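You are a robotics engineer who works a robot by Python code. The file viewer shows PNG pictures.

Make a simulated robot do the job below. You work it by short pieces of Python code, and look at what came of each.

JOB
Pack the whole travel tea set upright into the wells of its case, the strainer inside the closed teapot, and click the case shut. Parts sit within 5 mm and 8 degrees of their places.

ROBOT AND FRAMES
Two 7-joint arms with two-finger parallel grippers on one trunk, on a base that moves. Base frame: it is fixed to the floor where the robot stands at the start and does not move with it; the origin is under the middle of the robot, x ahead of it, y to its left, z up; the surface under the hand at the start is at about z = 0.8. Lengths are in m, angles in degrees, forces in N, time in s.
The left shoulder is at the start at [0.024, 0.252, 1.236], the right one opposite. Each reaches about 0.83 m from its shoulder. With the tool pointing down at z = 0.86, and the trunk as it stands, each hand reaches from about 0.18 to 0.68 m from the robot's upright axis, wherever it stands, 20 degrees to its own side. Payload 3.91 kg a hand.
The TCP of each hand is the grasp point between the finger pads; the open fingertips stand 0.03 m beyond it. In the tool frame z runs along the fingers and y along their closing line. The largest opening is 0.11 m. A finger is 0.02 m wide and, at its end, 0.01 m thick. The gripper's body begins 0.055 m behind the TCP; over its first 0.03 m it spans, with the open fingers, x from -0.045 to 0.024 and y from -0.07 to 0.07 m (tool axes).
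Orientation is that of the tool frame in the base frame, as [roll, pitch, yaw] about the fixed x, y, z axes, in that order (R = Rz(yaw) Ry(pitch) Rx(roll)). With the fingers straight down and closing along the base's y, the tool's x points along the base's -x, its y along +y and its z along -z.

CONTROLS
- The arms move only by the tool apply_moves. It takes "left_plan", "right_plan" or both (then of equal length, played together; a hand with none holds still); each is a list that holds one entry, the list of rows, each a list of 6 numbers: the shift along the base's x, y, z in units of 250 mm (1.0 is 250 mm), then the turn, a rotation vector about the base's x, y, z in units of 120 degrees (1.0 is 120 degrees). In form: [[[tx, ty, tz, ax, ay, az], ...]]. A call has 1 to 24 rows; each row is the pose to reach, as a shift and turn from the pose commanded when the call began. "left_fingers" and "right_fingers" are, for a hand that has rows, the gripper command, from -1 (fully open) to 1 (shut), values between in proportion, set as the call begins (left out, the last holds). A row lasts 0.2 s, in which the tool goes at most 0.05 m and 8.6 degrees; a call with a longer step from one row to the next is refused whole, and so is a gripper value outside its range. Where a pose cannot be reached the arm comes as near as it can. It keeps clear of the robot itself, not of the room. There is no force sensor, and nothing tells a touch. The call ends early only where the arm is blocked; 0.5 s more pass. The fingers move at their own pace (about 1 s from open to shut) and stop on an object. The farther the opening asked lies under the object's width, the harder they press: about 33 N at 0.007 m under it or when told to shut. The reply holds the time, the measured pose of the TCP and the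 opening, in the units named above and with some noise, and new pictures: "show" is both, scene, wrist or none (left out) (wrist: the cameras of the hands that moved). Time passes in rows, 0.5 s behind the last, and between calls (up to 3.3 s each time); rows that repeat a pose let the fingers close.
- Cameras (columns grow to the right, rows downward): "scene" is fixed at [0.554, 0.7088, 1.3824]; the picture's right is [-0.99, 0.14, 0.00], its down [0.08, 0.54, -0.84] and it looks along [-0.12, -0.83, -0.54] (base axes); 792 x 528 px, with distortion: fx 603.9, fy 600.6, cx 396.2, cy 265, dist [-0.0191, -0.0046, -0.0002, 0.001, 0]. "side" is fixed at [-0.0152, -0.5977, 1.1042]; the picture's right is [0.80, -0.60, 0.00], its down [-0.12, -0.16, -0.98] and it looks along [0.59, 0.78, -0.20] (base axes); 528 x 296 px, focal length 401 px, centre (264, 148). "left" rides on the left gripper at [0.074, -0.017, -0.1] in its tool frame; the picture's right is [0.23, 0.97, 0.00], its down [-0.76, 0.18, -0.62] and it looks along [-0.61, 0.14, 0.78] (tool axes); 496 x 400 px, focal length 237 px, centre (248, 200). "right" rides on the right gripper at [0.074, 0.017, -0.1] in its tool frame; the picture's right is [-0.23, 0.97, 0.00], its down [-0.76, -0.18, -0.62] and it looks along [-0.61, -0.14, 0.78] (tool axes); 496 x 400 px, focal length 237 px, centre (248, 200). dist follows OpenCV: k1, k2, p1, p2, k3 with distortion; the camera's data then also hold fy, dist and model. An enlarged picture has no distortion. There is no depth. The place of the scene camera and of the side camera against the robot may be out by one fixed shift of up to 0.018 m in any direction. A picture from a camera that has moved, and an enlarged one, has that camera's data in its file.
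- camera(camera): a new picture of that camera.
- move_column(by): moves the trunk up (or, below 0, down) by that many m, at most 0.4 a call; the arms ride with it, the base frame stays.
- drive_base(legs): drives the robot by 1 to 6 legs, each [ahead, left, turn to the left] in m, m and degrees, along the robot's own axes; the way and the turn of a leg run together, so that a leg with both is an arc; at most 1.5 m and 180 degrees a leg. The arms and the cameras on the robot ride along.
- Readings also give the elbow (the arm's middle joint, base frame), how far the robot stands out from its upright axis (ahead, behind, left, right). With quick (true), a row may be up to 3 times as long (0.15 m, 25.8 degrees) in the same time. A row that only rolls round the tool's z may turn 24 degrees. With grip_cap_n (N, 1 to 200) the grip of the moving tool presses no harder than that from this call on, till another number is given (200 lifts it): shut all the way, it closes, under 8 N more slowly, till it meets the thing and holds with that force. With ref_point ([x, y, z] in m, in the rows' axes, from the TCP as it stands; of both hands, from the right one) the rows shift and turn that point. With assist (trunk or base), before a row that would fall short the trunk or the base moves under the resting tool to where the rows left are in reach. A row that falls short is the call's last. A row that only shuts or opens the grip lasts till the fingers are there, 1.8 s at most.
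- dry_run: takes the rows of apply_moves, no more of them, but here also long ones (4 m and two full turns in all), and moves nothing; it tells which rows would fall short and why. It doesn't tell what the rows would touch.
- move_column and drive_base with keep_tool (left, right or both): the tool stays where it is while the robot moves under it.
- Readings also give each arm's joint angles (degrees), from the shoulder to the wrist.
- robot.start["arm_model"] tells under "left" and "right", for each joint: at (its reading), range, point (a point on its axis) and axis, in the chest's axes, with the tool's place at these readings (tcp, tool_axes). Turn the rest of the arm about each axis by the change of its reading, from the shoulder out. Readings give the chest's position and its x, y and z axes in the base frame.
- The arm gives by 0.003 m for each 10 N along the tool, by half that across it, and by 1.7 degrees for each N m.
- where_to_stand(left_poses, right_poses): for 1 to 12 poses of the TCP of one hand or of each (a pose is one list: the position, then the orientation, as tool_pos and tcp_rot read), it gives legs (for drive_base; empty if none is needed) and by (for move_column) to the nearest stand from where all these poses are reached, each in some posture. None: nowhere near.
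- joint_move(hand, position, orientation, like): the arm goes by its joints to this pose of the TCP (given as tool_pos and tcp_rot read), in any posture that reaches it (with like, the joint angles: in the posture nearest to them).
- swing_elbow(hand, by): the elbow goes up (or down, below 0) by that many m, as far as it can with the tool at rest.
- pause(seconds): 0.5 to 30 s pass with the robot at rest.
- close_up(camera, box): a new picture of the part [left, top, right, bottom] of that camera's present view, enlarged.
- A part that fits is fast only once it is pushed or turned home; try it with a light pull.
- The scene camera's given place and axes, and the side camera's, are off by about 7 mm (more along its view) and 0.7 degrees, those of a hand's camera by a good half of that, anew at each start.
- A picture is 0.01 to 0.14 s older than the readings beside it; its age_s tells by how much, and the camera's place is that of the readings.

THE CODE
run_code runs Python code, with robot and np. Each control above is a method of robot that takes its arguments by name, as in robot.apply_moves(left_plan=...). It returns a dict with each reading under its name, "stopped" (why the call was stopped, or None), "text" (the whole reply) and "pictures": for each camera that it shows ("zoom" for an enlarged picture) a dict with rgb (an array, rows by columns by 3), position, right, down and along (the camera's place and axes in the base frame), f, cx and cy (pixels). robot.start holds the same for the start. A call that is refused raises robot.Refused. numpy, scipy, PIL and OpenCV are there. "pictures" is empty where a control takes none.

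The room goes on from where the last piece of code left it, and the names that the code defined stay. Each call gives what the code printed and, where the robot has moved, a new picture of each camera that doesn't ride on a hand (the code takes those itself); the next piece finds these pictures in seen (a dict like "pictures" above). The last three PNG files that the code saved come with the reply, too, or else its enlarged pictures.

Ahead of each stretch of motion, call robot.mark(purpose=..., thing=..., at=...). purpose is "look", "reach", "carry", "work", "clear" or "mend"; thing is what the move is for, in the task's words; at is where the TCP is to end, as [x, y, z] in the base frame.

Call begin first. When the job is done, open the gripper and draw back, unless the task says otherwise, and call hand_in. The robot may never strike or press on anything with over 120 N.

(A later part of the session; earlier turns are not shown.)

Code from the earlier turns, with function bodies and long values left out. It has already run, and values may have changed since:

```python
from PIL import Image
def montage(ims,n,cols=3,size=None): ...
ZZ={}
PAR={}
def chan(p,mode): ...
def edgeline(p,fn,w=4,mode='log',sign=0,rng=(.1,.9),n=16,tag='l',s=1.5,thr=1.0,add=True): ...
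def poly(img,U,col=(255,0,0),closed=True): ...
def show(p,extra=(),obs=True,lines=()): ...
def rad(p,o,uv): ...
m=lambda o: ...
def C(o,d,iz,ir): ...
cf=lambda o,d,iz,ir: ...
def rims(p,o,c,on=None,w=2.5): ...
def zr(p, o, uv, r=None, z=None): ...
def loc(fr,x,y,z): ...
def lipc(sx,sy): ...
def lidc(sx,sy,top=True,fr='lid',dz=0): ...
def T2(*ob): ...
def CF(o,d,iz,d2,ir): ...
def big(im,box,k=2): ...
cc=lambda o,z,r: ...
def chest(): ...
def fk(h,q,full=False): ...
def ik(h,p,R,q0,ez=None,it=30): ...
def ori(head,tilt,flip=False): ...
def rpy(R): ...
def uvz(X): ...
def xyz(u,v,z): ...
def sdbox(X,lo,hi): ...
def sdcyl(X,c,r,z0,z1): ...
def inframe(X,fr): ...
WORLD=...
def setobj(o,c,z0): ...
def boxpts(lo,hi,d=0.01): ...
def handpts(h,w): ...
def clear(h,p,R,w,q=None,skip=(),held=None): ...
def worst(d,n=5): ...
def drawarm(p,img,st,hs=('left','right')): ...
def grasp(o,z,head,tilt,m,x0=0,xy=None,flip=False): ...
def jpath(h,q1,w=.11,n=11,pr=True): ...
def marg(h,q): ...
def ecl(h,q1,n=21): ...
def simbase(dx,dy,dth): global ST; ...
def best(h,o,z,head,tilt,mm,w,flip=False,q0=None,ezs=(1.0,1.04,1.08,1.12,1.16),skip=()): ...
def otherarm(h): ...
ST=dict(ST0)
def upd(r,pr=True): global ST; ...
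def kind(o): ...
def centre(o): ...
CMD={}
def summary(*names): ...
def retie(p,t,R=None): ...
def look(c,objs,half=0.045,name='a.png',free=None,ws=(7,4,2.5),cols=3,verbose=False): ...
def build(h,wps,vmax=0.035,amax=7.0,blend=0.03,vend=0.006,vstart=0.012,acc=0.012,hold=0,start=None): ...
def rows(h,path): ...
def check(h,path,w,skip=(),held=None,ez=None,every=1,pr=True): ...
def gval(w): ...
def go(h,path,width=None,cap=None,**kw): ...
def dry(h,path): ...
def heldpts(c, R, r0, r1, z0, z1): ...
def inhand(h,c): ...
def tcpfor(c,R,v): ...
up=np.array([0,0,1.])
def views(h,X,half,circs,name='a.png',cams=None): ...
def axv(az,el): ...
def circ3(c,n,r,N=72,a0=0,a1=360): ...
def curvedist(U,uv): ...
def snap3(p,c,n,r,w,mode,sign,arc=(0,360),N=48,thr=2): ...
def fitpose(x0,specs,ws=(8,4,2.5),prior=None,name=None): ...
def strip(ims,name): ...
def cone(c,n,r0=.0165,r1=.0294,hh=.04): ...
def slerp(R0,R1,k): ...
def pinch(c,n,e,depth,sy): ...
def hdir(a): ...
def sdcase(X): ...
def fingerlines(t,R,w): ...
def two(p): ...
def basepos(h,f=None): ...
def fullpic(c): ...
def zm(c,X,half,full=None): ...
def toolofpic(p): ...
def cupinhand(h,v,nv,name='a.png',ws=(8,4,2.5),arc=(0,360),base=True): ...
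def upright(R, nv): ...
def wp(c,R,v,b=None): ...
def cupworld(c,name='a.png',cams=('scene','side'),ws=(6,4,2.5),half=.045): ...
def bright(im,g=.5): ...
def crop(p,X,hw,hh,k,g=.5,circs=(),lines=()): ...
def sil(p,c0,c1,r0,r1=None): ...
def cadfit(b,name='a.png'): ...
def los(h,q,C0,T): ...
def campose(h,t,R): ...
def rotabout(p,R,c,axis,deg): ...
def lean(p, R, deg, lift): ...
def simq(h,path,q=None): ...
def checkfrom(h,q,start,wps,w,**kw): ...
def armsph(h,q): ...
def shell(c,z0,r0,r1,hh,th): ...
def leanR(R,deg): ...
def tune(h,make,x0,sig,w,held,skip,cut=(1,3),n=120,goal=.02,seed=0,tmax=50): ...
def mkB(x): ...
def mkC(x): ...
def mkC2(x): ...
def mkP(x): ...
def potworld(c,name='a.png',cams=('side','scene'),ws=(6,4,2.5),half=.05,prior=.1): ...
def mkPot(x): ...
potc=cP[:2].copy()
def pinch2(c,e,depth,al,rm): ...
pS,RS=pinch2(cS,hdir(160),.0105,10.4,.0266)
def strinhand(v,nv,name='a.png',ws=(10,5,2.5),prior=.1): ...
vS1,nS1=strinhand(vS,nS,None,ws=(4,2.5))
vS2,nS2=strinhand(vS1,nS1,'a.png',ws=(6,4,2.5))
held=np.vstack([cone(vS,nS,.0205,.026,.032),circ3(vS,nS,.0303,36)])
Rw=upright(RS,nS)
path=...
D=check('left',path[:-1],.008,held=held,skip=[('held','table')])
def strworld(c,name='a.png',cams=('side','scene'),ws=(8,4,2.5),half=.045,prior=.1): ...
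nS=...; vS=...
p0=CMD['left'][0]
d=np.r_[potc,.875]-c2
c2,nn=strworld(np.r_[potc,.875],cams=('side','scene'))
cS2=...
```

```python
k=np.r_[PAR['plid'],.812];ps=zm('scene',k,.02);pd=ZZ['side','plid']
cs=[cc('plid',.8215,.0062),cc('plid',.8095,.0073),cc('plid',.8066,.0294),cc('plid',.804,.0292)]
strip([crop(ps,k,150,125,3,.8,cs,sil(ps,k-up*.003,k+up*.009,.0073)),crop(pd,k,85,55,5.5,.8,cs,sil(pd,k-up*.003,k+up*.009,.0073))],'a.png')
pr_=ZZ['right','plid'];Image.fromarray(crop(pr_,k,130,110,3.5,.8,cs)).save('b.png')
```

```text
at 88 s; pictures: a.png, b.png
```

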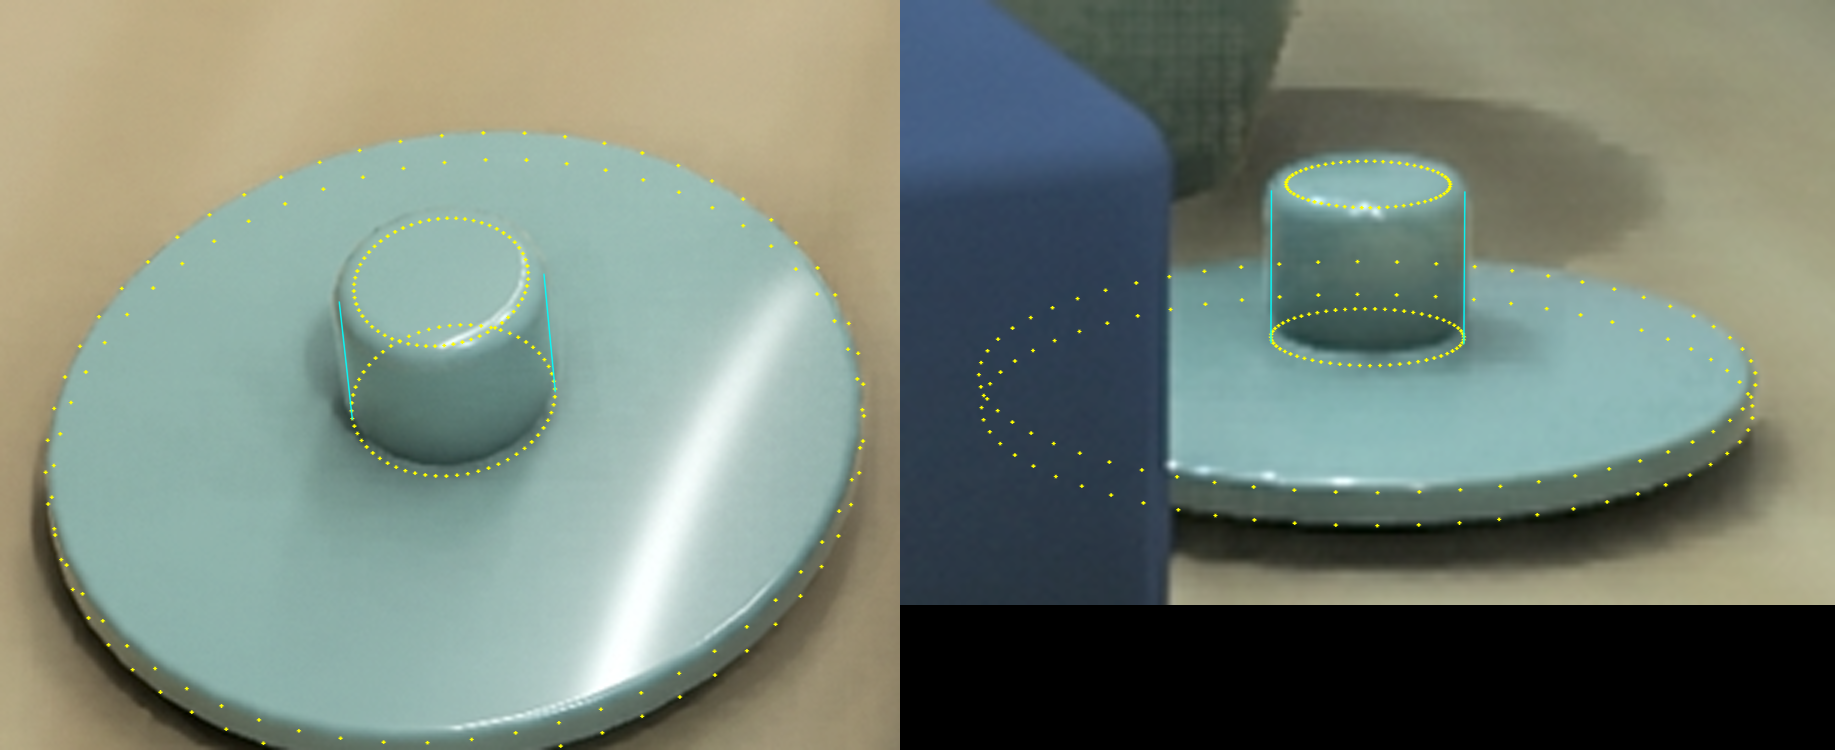

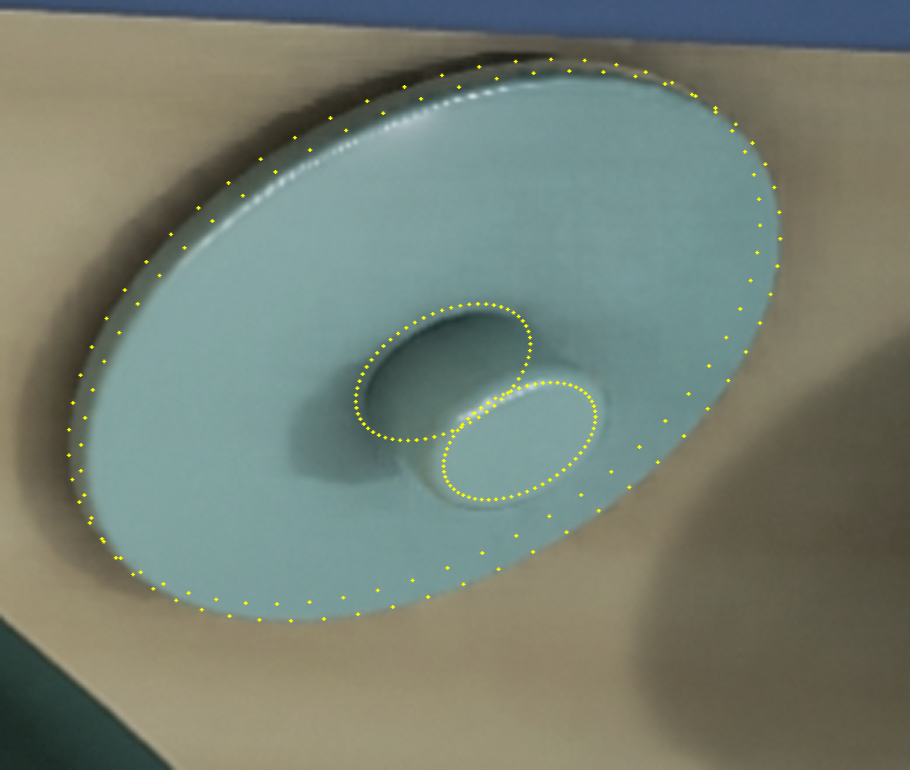

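```python
WORLD['pot']=lambda X:sdcyl(X,potc,.0342,.806,.864)
kp=PAR['plid'].copy()
WORLD['plid']=lambda X:np.minimum(sdcyl(X,kp,.0294,.8,.8085),sdcyl(X,kp,.015,.8,.8103));WORLD['knob']=lambda X:sdcyl(X,kp,.0077,.81,.822)
def knobgrasp(xy,zlow,head,tilt):
    R=ori(head,tilt,True);c=np.r_[xy,zlow+.01*np.sin(np.radians(tilt))]  # middle of the fingertips' end
    return c+hdir(head)*.005*np.tan(np.radians(tilt))-R[:,2]*.03,R
for head in(-20,-35,-50):
    for tilt in(4,10):
        p,R=knobgrasp(kp,.8113,head,tilt);s=''
        for ez in(1.03,1.09):
            q,e=ik('left',p,R,[60,35,-60,85,-130,75,10],ez,60);s+=f' | {q.round(0)} {e:.3f} '+worst(clear('left',p,R,.032,q,[('fing','table'),('fing','plid'),('fing','knob')]),3)
        print(head,tilt,s)
```

```text
-20 4  | [  55.   29.  -38.   71. -136.   90.   10.] 0.000 arm/shelf 24, body/lid 30, fing/lid 41 | [  69.   38.  -68.   71. -116.   78.   20.] 0.000 arm/shelf 12, body/lid 30, arm/poster 37
-20 10  | [  53.   33.  -41.   77. -135.   84.   14.] 0.000 body/lid 25, arm/shelf 30, body/handle 33 | [  68.   42.  -68.   77. -119.   72.   23.] 0.000 arm/shelf 21, body/lid 25, body/handle 33
-35 4  | [  55.   29.  -37.   70. -136.   90.   -5.] 0.000 arm/shelf 24, body/handle 28, body/lid 30 | [  69.   38.  -67.   70. -115.   77.    4.] 0.000 arm/shelf 12, body/handle 28, body/lid 30
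-35 10  | [  53.   33.  -39.   76. -132.   84.   -3.] 0.000 body/handle 20, body/lid 25, fing/lid 28 | [  67.   42.  -67.   76. -116.   71.    6.] 0.000 body/handle 20, arm/shelf 20, body/lid 25
-50 4  | [  55.   29.  -36.   69. -135.   91.  -21.] 0.000 body/handle 18, arm/shelf 24, fing/lid 27 | [  69.   38.  -67.   69. -114.   77.  -12.] 0.000 arm/shelf 11, body/handle 18, fing/lid 27
-50 10  | [  53.   33.  -38.   74. -130.   84.  -20.] 0.000 body/handle 11, fing/lid 22, body/lid 25 | [  67.   42.  -67.   74. -113.   71.  -12.] 0.000 body/handle 11, arm/shelf 19, fing/lid 22
at 88 s; pictures: none, as the robot has not moved
```

```python
pK,RK=knobgrasp(kp,.8113,-25,8);Rcur=CMD['left'][1]
def mkK(x):
    a=lean(pK,RK,x[9],x[10])
    return build('left',[(xyz(*x[0:3]),leanR(slerp(Rcur,RK,x[8]),x[3]),.04),(xyz(*x[4:7]),leanR(RK,x[7]),.04),(a[0],a[1],.007),(pK+up*.003,RK)],vmax=.038,amax=8,vend=.004,acc=.011)
x=tune('left',mkK,[.39,.04,.905,5,.495,.19,.868,12,.5,8,.023],[.012,.012,.006,3]*2+[.1,2,.002],.034,None,[('fing','table'),('fing','plid')],cut=(0,2),n=250,goal=.016)
pathK=mkK(x);D=check('left',pathK,.034);dry('left',pathK)
print([(np.round(uvz(p)*1000)).tolist() for p,R in pathK])
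```

```text
tuned 250 [0.401, 0.049, 0.909, 3.34, 0.479, 0.219, 0.881, 15.308, 0.266, 9.805, 0.019]
19 rows; margin 17; end q [  62.   38.  -56.   75. -124.   79.   13.] elbow [0.293 0.35  1.065] 
   fing/plid 5@18, fing/knob 9@17, fing/table 14@18, fing/lid 16@11, body/handle 17@12, fing/pot 18@1, arm/shelf 18@13
dry: every row is in reach
[[362.0, -42.0, 916.0], [371.0, -21.0, 914.0], [384.0, 9.0, 912.0], [398.0, 41.0, 909.0], [409.0, 67.0, 906.0], [419.0, 88.0, 902.0], [429.0, 109.0, 899.0], [438.0, 130.0, 895.0], [448.0, 151.0, 892.0], [458.0, 172.0, 888.0], [467.0, 193.0, 885.0], [477.0, 217.0, 881.0], [485.0, 247.0, 875.0], [493.0, 282.0, 868.0], [499.0, 311.0, 862.0], [503.0, 318.0, 855.0], [505.0, 318.0, 850.0], [506.0, 318.0, 847.0], [506.0, 318.0, 845.0]]
at 88 s; pictures: scene, side
```

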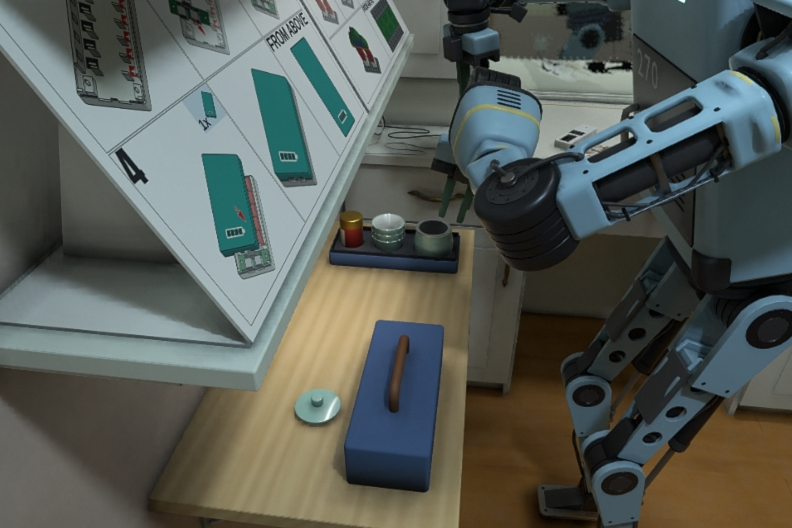

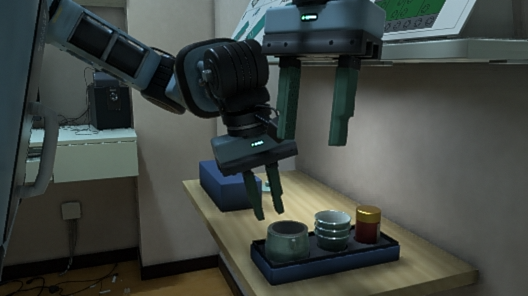

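```python
robot.mark(purpose='reach',thing='teapot lid',at=pK.round(3).tolist())
go('left',pathK,width=.034)
def plidinhand(v,nv,name='a.png',ws=(10,5,2.5),prior=.003):
    f=fullpic('left');t,R=toolofpic(f);c=t+R@v;n=R@nv;p=zm('left',c,.042,f)
    c2,n2=fitpose((c,n),[(p,0,.0294,'teal',-1,(0,360))],ws=ws,prior=[.003]*3+[prior]*2,name=name)
    v2,nv2=R.T@(c2-t),R.T@n2;print('in hand',(v2*1000).round(1),nv2.round(3),'shift',((v2-v)*1000).round(1),'turn %.1f'%np.degrees(np.arccos(min(1,nv@nv2))));return v2,nv2
p=CMD['left'][0];v0,n0=RK.T@(np.r_[kp,.8066]-p),RK.T@up
v1,n1=plidinhand(v0,n0);print('world shift',(RK@(v1-v0)*1000).round(1))
ps=zm('scene',np.r_[kp,.82],.02);pd=zm('side',np.r_[kp,.82],.02);L=fingerlines(p,RK,.034)
strip([crop(ps,np.r_[kp,.82],170,150,2.5,.7,lines=L),crop(pd,np.r_[kp,.82],100,90,4,.7,lines=L)],'b.png')
```

```text
t 92.4 stopped None | err mm [-0.5  0.9  0.5] deg [-0.2 -0.2 -0. ] w 0.034 q [61.6, 38.1, -55.7, 75.3, -123.7, 79.0, 13.6] elbow [0.2931, 0.3494, 1.0658] chest z 1.2413
in hand [-1.9 -1.6 40.2] [ 0.139  0.    -0.99 ] shift [ 0.  -1.6  1.3] turn 0.0
world shift [ 0.9  1.4 -1.3]
at 92 s; pictures: scene, side, a.png, b.png
```

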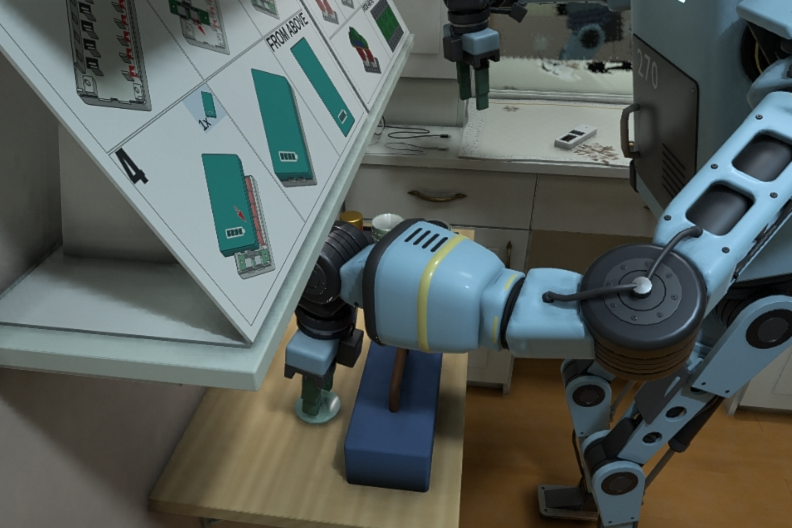

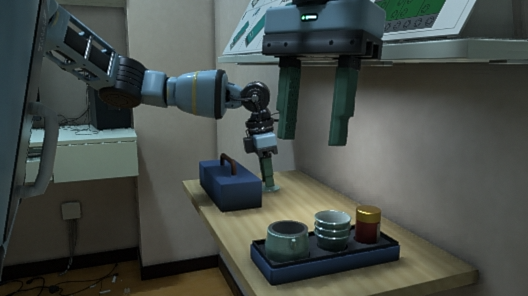

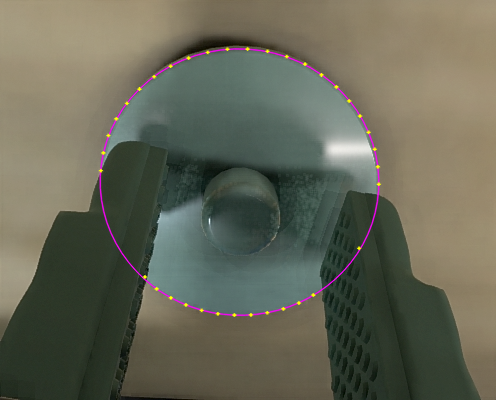

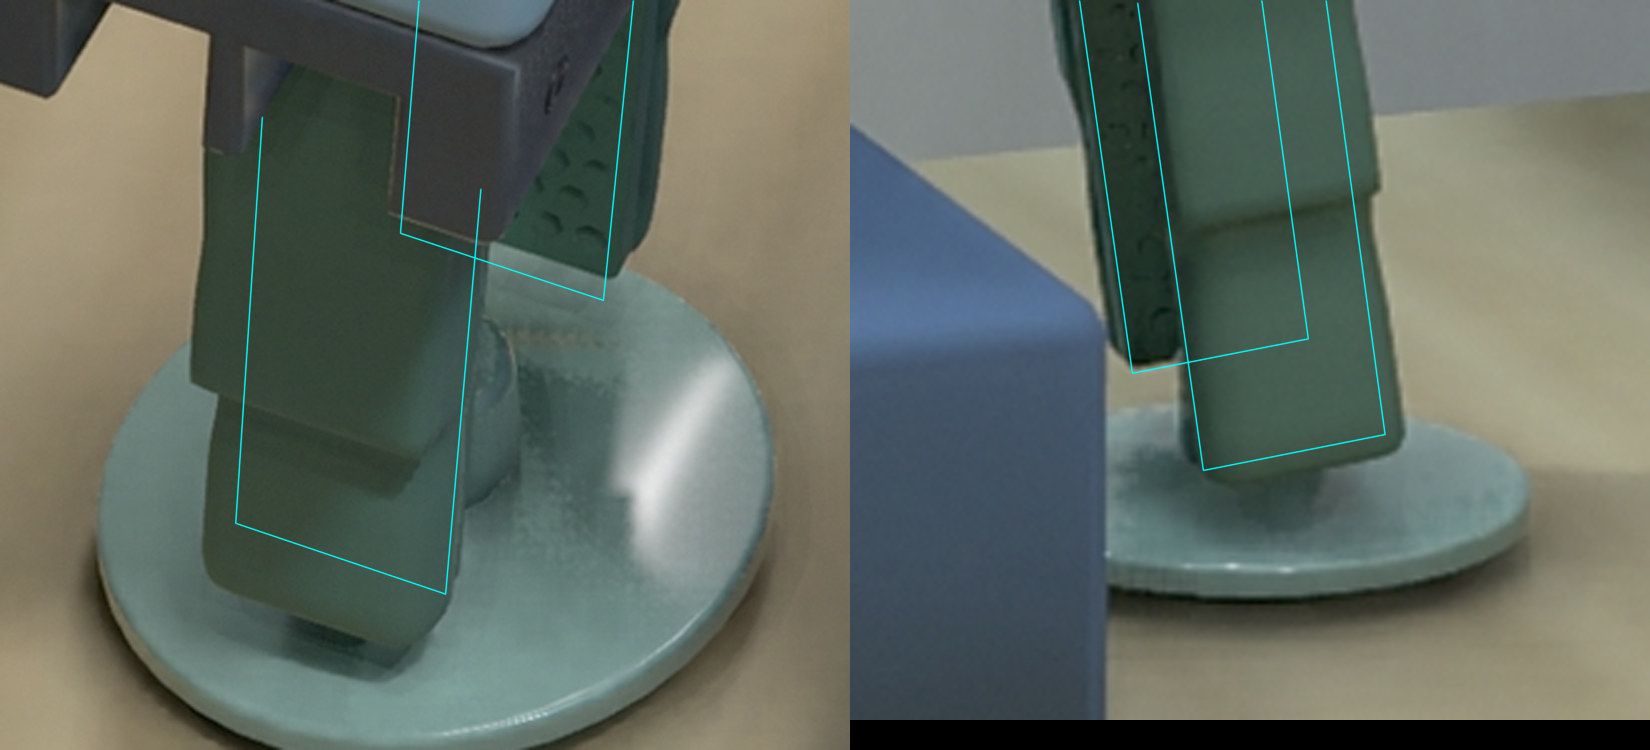

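```python
d=np.array([.0008,.0013,-.0044]);p=CMD['left'][0]+d
go('left',[(p-d*.4,RK),(p,RK)])
go('left',[(p,RK)],width=0,cap=25)
v0=RK.T@(np.r_[kp,.8066]-(pK-up*.0004))
v2,n2=plidinhand(v0,n0,'a.png',prior=.05)
if .012<ST['left_width']<.018:
    robot.mark(purpose='carry',thing='teapot lid',at=(np.r_[cS2[:2],.8666]-RK@v2).round(3).tolist())
    go('left',[(p+up*.003,RK),(p+up*.006,RK)])
    vL,nL=plidinhand(v2,n2,'b.png',prior=.05)
    ps=zm('side',np.r_[kp,.82],.02);Image.fromarray(crop(ps,np.r_[kp,.82],100,90,4,.7,[cc('plid',.8126,.0294)])).save('c.png')
```

```text
t 93.3 stopped None | err mm [-0.6 -0.7 -0.9] deg [-0.2 -0.2  0.1] w 0.034 q [61.4, 37.8, -55.8, 74.4, -123.8, 78.3, 13.1] elbow [0.2916, 0.3517, 1.0648] chest z 1.2413
t 94.3 stopped None | err mm [-0.3 -0.9 -0.5] deg [-0.   0.1 -0. ] w 0.0144 q [61.6, 37.6, -55.9, 74.1, -123.6, 78.6, 13.0] elbow [0.2937, 0.3464, 1.0636] chest z 1.2413
in hand [-1.3  0.  35.3] [ 0.139  0.008 -0.99 ] shift [ 0.2  0.  -0.2] turn 0.5
t 95.2 stopped None | err mm [ 0.1 -0.2  0.7] deg [-0.   0.1 -0. ] w 0.0144 q [61.9, 38.1, -55.7, 75.0, -123.3, 79.4, 13.3] elbow [0.2931, 0.3513, 1.0654] chest z 1.2413
in hand [-1.3  0.  35.3] [ 0.138  0.009 -0.99 ] shift [ 0.  0. -0.] turn 0.1
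at 95 s; pictures: scene, side, a.png, b.png, c.png
```

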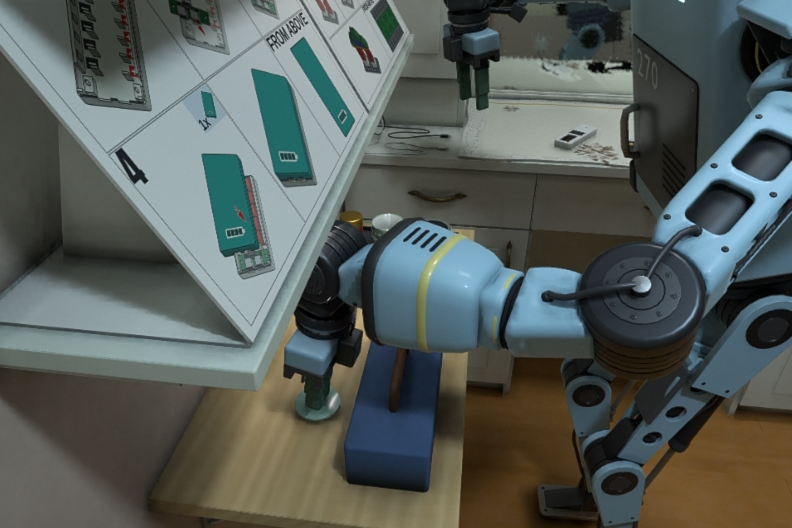

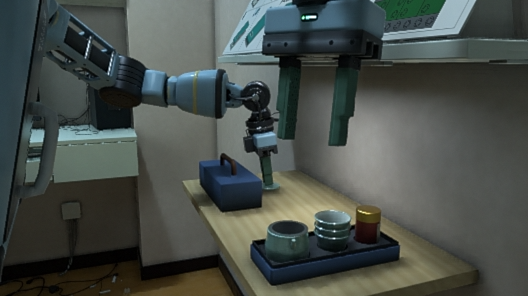

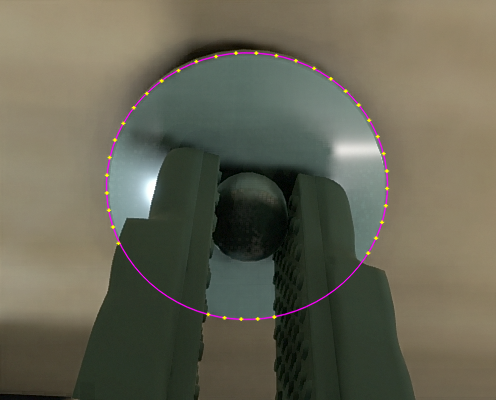

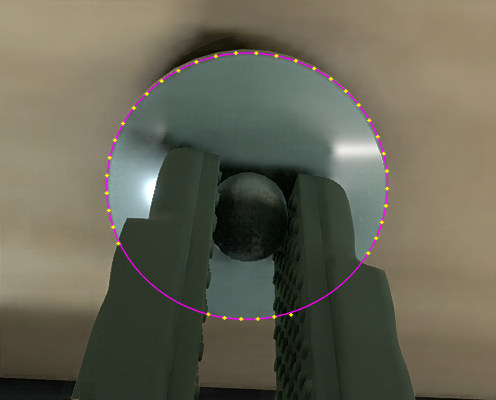

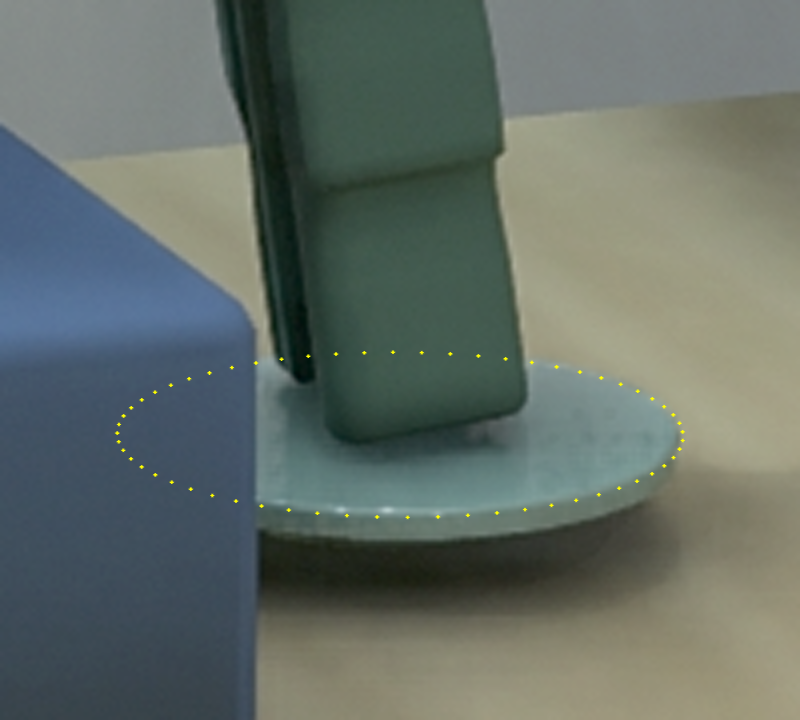

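```python
WORLD.pop('plid');WORLD.pop('knob');nL=RK.T@up
held=np.vstack([circ3(vL,nL,.0294,30),circ3(vL-nL*.0066,nL,.024,30)]);sc=cS2[:2].copy();Rw=ori(-35,8,True)
def mkL(x): return build('left',[wp(xyz(*x[0:3]),leanR(RK,x[3]),vL,.04),wp(xyz(*x[4:7]),leanR(Rw,x[7]),vL,.03),wp([sc[0]+.002,sc[1]+.012,.886],Rw,vL,.01),wp([*sc,.880],Rw,vL,.004),wp([*sc,.8736],Rw,vL)],vmax=.03,amax=7,vstart=.008,acc=.007,vend=.003)
x=tune('left',mkL,[.505,.175,.826,5,.40,.04,.885,3],[.008,.012,.004,2]*2,.015,held,[('held','table'),('fing','table')],cut=(0,4),n=120,goal=.016)
pathL=mkL(x);D=check('left',pathL[:-3],.015,held=held,skip=[('held','table')]);dry('left',pathL)
print([(np.round((uvz(p+R@vL))*1000)).tolist() for p,R in pathL])
def plidworld(c,name='a.png',cams=('side','scene'),ws=(6,4,2.5),half=.04,prior=.05):
    sp=[(zm(k,c-up*.005,half),0,.0294,'teal',-1,(0,360)) for k in cams]
    c2,n2=fitpose((c,up),sp,ws=ws,prior=[.003]*3+[prior]*2,name=name);print('teapot lid',(c2*1000).round(1),n2.round(3),'tilt %.1f'%np.degrees(np.arccos(n2[2])));return c2,n2
if min(v[0] for v in D.values())>.009:
    go('left',pathL)
    c2,nn=plidworld(np.r_[sc,.8736],cams=('side','scene','right'));print(sc)
```

```text
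tuned 120 [0.5, 0.203, 0.835, 12.613, 0.408, -0.009, 0.89, 7.825]
16 rows; margin 11; end q [  62.    6.  -67.   98. -137.  104.   50.] elbow [0.303 0.167 1.028] 
   held/pot 15@15, held/lid 16@5, fing/table 17@0, arm/shelf 18@3, fing/lid 20@6, body/handle 24@5, fing/pot 26@15
dry: every row is in reach
[[510.0, 311.0, 813.0], [508.0, 297.0, 816.0], [507.0, 276.0, 820.0], [504.0, 248.0, 826.0], [501.0, 219.0, 832.0], [494.0, 192.0, 838.0], [484.0, 165.0, 845.0], [472.0, 139.0, 851.0], [461.0, 113.0, 858.0], [449.0, 86.0, 865.0], [438.0, 60.0, 872.0], [426.0, 34.0, 878.0], [416.0, 9.0, 885.0], [406.0, -12.0, 888.0], [398.0, -29.0, 887.0], [392.0, -43.0, 886.0], [392.0, -53.0, 882.0], [392.0, -56.0, 877.0], [392.0, -56.0, 874.0]]
t 99.3 stopped None | err mm [-0.8 -1.2 -1. ] deg [ 0.1  0.  -0.1] w 0.0144 q [66.7, 4.9, -73.5, 94.9, -132.9, 98.7, 53.8] elbow [0.3127, 0.159, 1.0446] chest z 1.2408
teapot lid [ 362.1 -161.1  874.3] [-0.001  0.001  1.   ] tilt 0.1
[ 0.362856   -0.15959648]
at 99 s; pictures: scene, side, a.png
```

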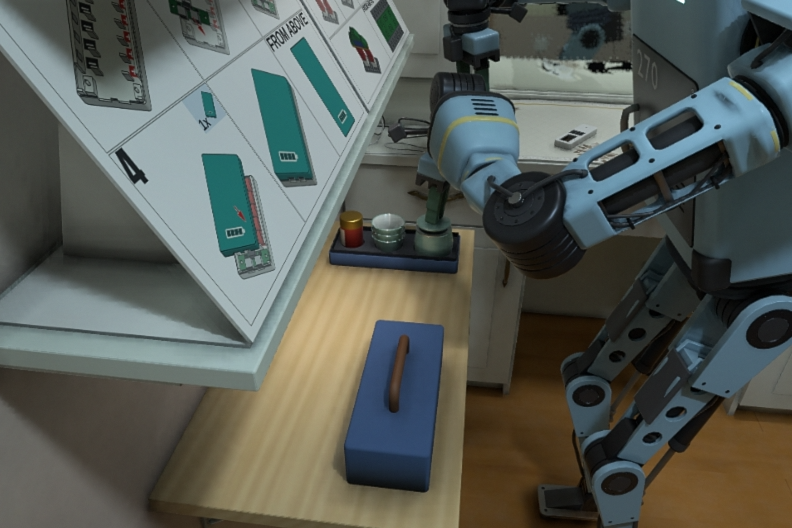

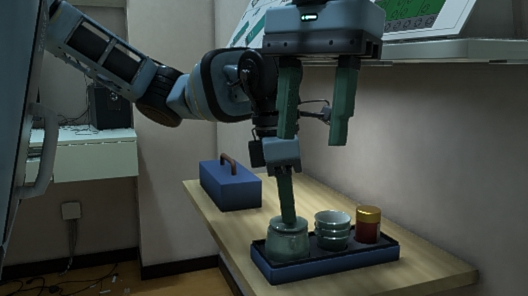

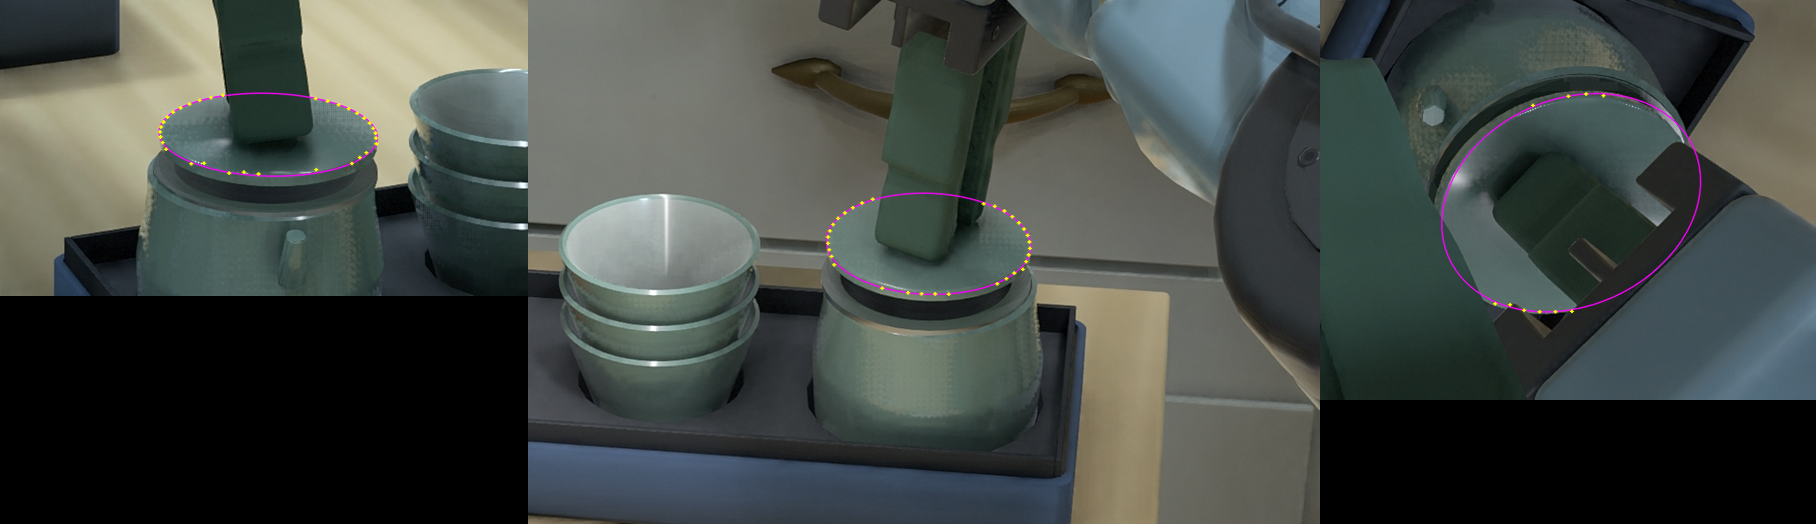

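```python
p0=CMD['left'][0];d=np.array([.0006,.0012,.8668-c2[2]])
go('left',[(p0+[d[0],d[1],d[2]*k],Rw) for k in(.1,.45,.8,1)])
c2,nn=plidworld(np.r_[sc,.8668],cams=('side','scene'))
k=np.r_[sc,.866];ps=zm('scene',k,.02);pd=zm('side',k,.02)
strip([crop(ps,k,130,100,3.3,.6),crop(pd,k,130,100,3.3,.6)],'b.png')
```

```text
t 100.4 stopped None | err mm [0.4 1.  0.1] deg [ 0.1  0.  -0.1] w 0.0144 q [66.2, 5.5, -73.8, 94.5, -133.2, 97.8, 53.4] elbow [0.3136, 0.1613, 1.04] chest z 1.2408
teapot lid [ 364.  -158.4  867.2] [ 0.011 -0.003  1.   ] tilt 0.7
at 100 s; pictures: scene, side, a.png, b.png
```

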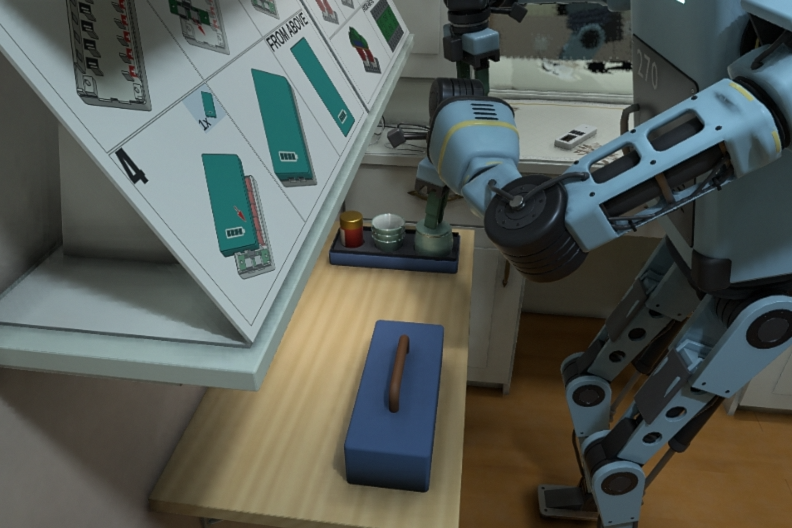

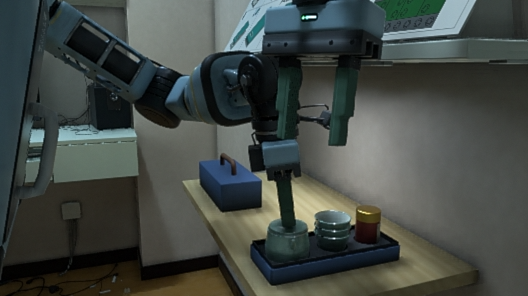

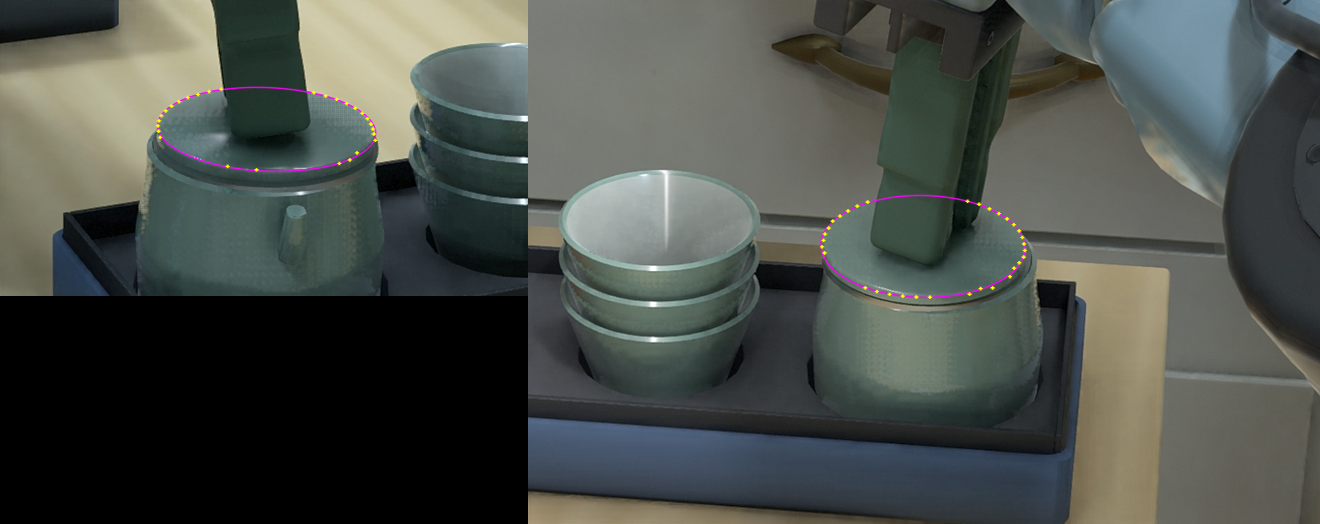

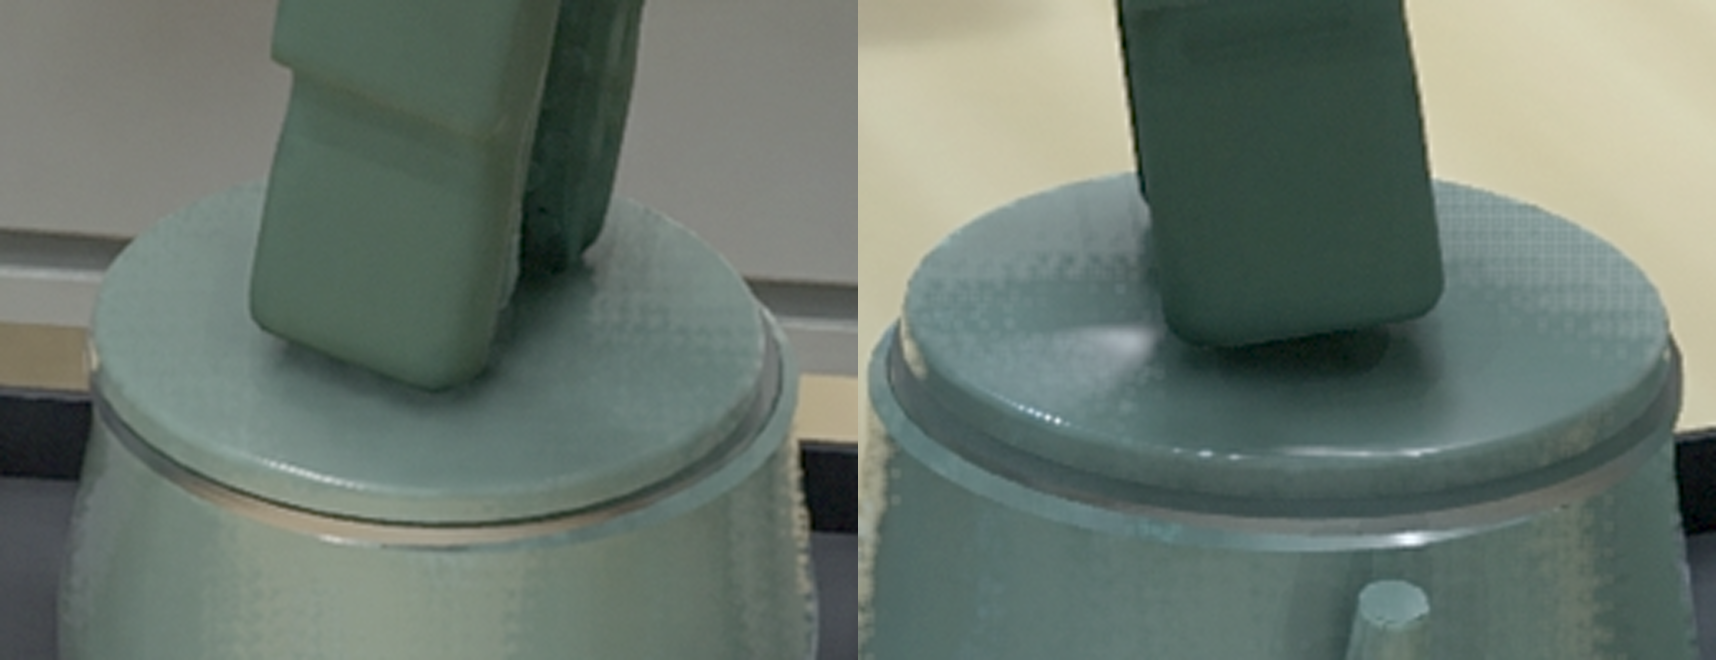

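```python
p=CMD['left'][0]+[-.0011,-.0009,-.0006]
go('left',[(p,Rw)])
out=p+up*.024-hdir(-35)*.003
robot.mark(purpose='clear',thing='teapot lid',at=out.round(3).tolist())
go('left',[(p,Rw)]*2+build('left',[(out,Rw)],vstart=.008,vend=.014),width=.034)
cL,nn=plidworld(np.r_[sc,.8668],cams=('side','scene','left'))
```

```text
t 100.9 stopped None | err mm [-0.9 -0.5 -0.3] deg [ 0.1  0.1 -0.2] w 0.0144 q [66.1, 5.4, -74.0, 94.5, -133.4, 97.7, 53.5] elbow [0.3128, 0.1616, 1.0405] chest z 1.2408
t 102.7 stopped None | err mm [-0.3 -1.5  0.5] deg [ 0.1  0.1 -0.2] w 0.0341 q [67.7, 5.4, -72.5, 97.2, -131.5, 100.8, 54.8] elbow [0.3181, 0.1598, 1.0494] chest z 1.2408
teapot lid [ 362.7 -159.3  866.5] [0.003 0.004 1.   ] tilt 0.3
at 103 s; pictures: scene, side, a.png
```

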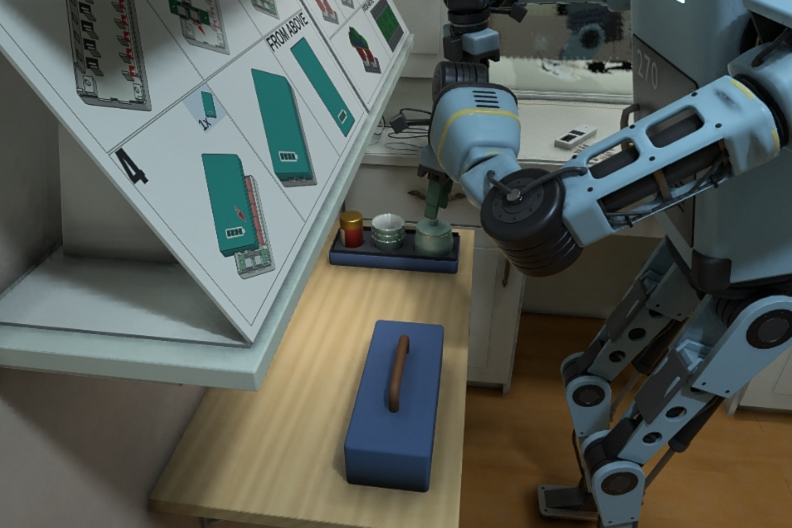

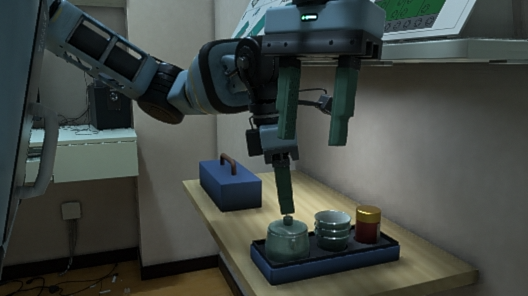

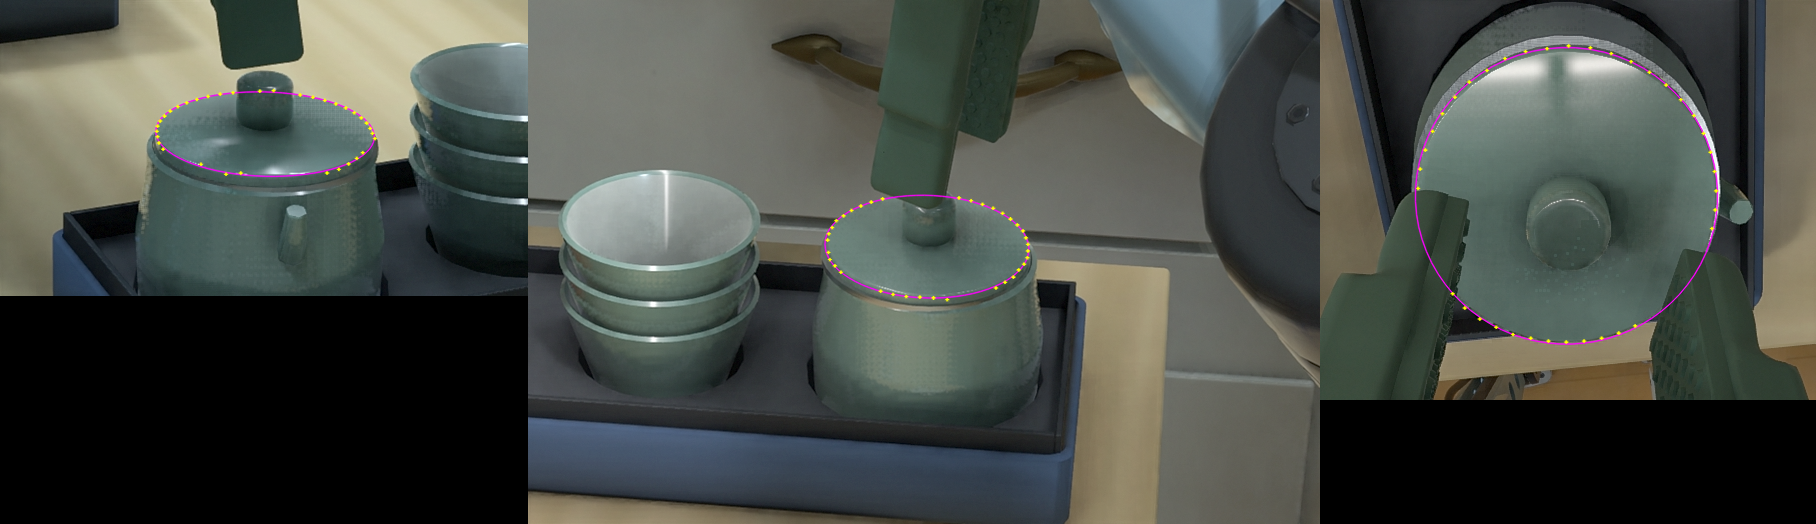

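```python
cs=PAR['case']
pics=[zm('scene',loc(cs,-.09,.03,.82),.02),zm('scene',loc(cs,.09,.03,.82),.02),zm('side',loc(cs,-.10,-.03,.82),.02),zm('side',loc(cs,.10,-.04,.82),.02),zm('right',loc(cs,-.1,-.03,.82),.02)]
montage([crop(pics[0],loc(cs,-.095,.04,.82),130,110,3,.55),crop(pics[1],loc(cs,.095,.04,.82),130,110,3,.55),crop(pics[2],loc(cs,-.105,-.035,.82),130,110,3,.5),crop(pics[3],loc(cs,.10,-.04,.82),130,110,3,.5)],'a.png',2)
ld=PAR['lid']
pl=[zm('scene',loc(ld,.10,0,.83),.05),zm('side',loc(ld,-.1,0,.83),.05),zm('scene',loc(ld,-.06,0,.86),.05)]
montage([bright(x_['rgb'],.55) for x_ in pl],'b.png',2)
```

```text
at 103 s; pictures: a.png, b.png
```

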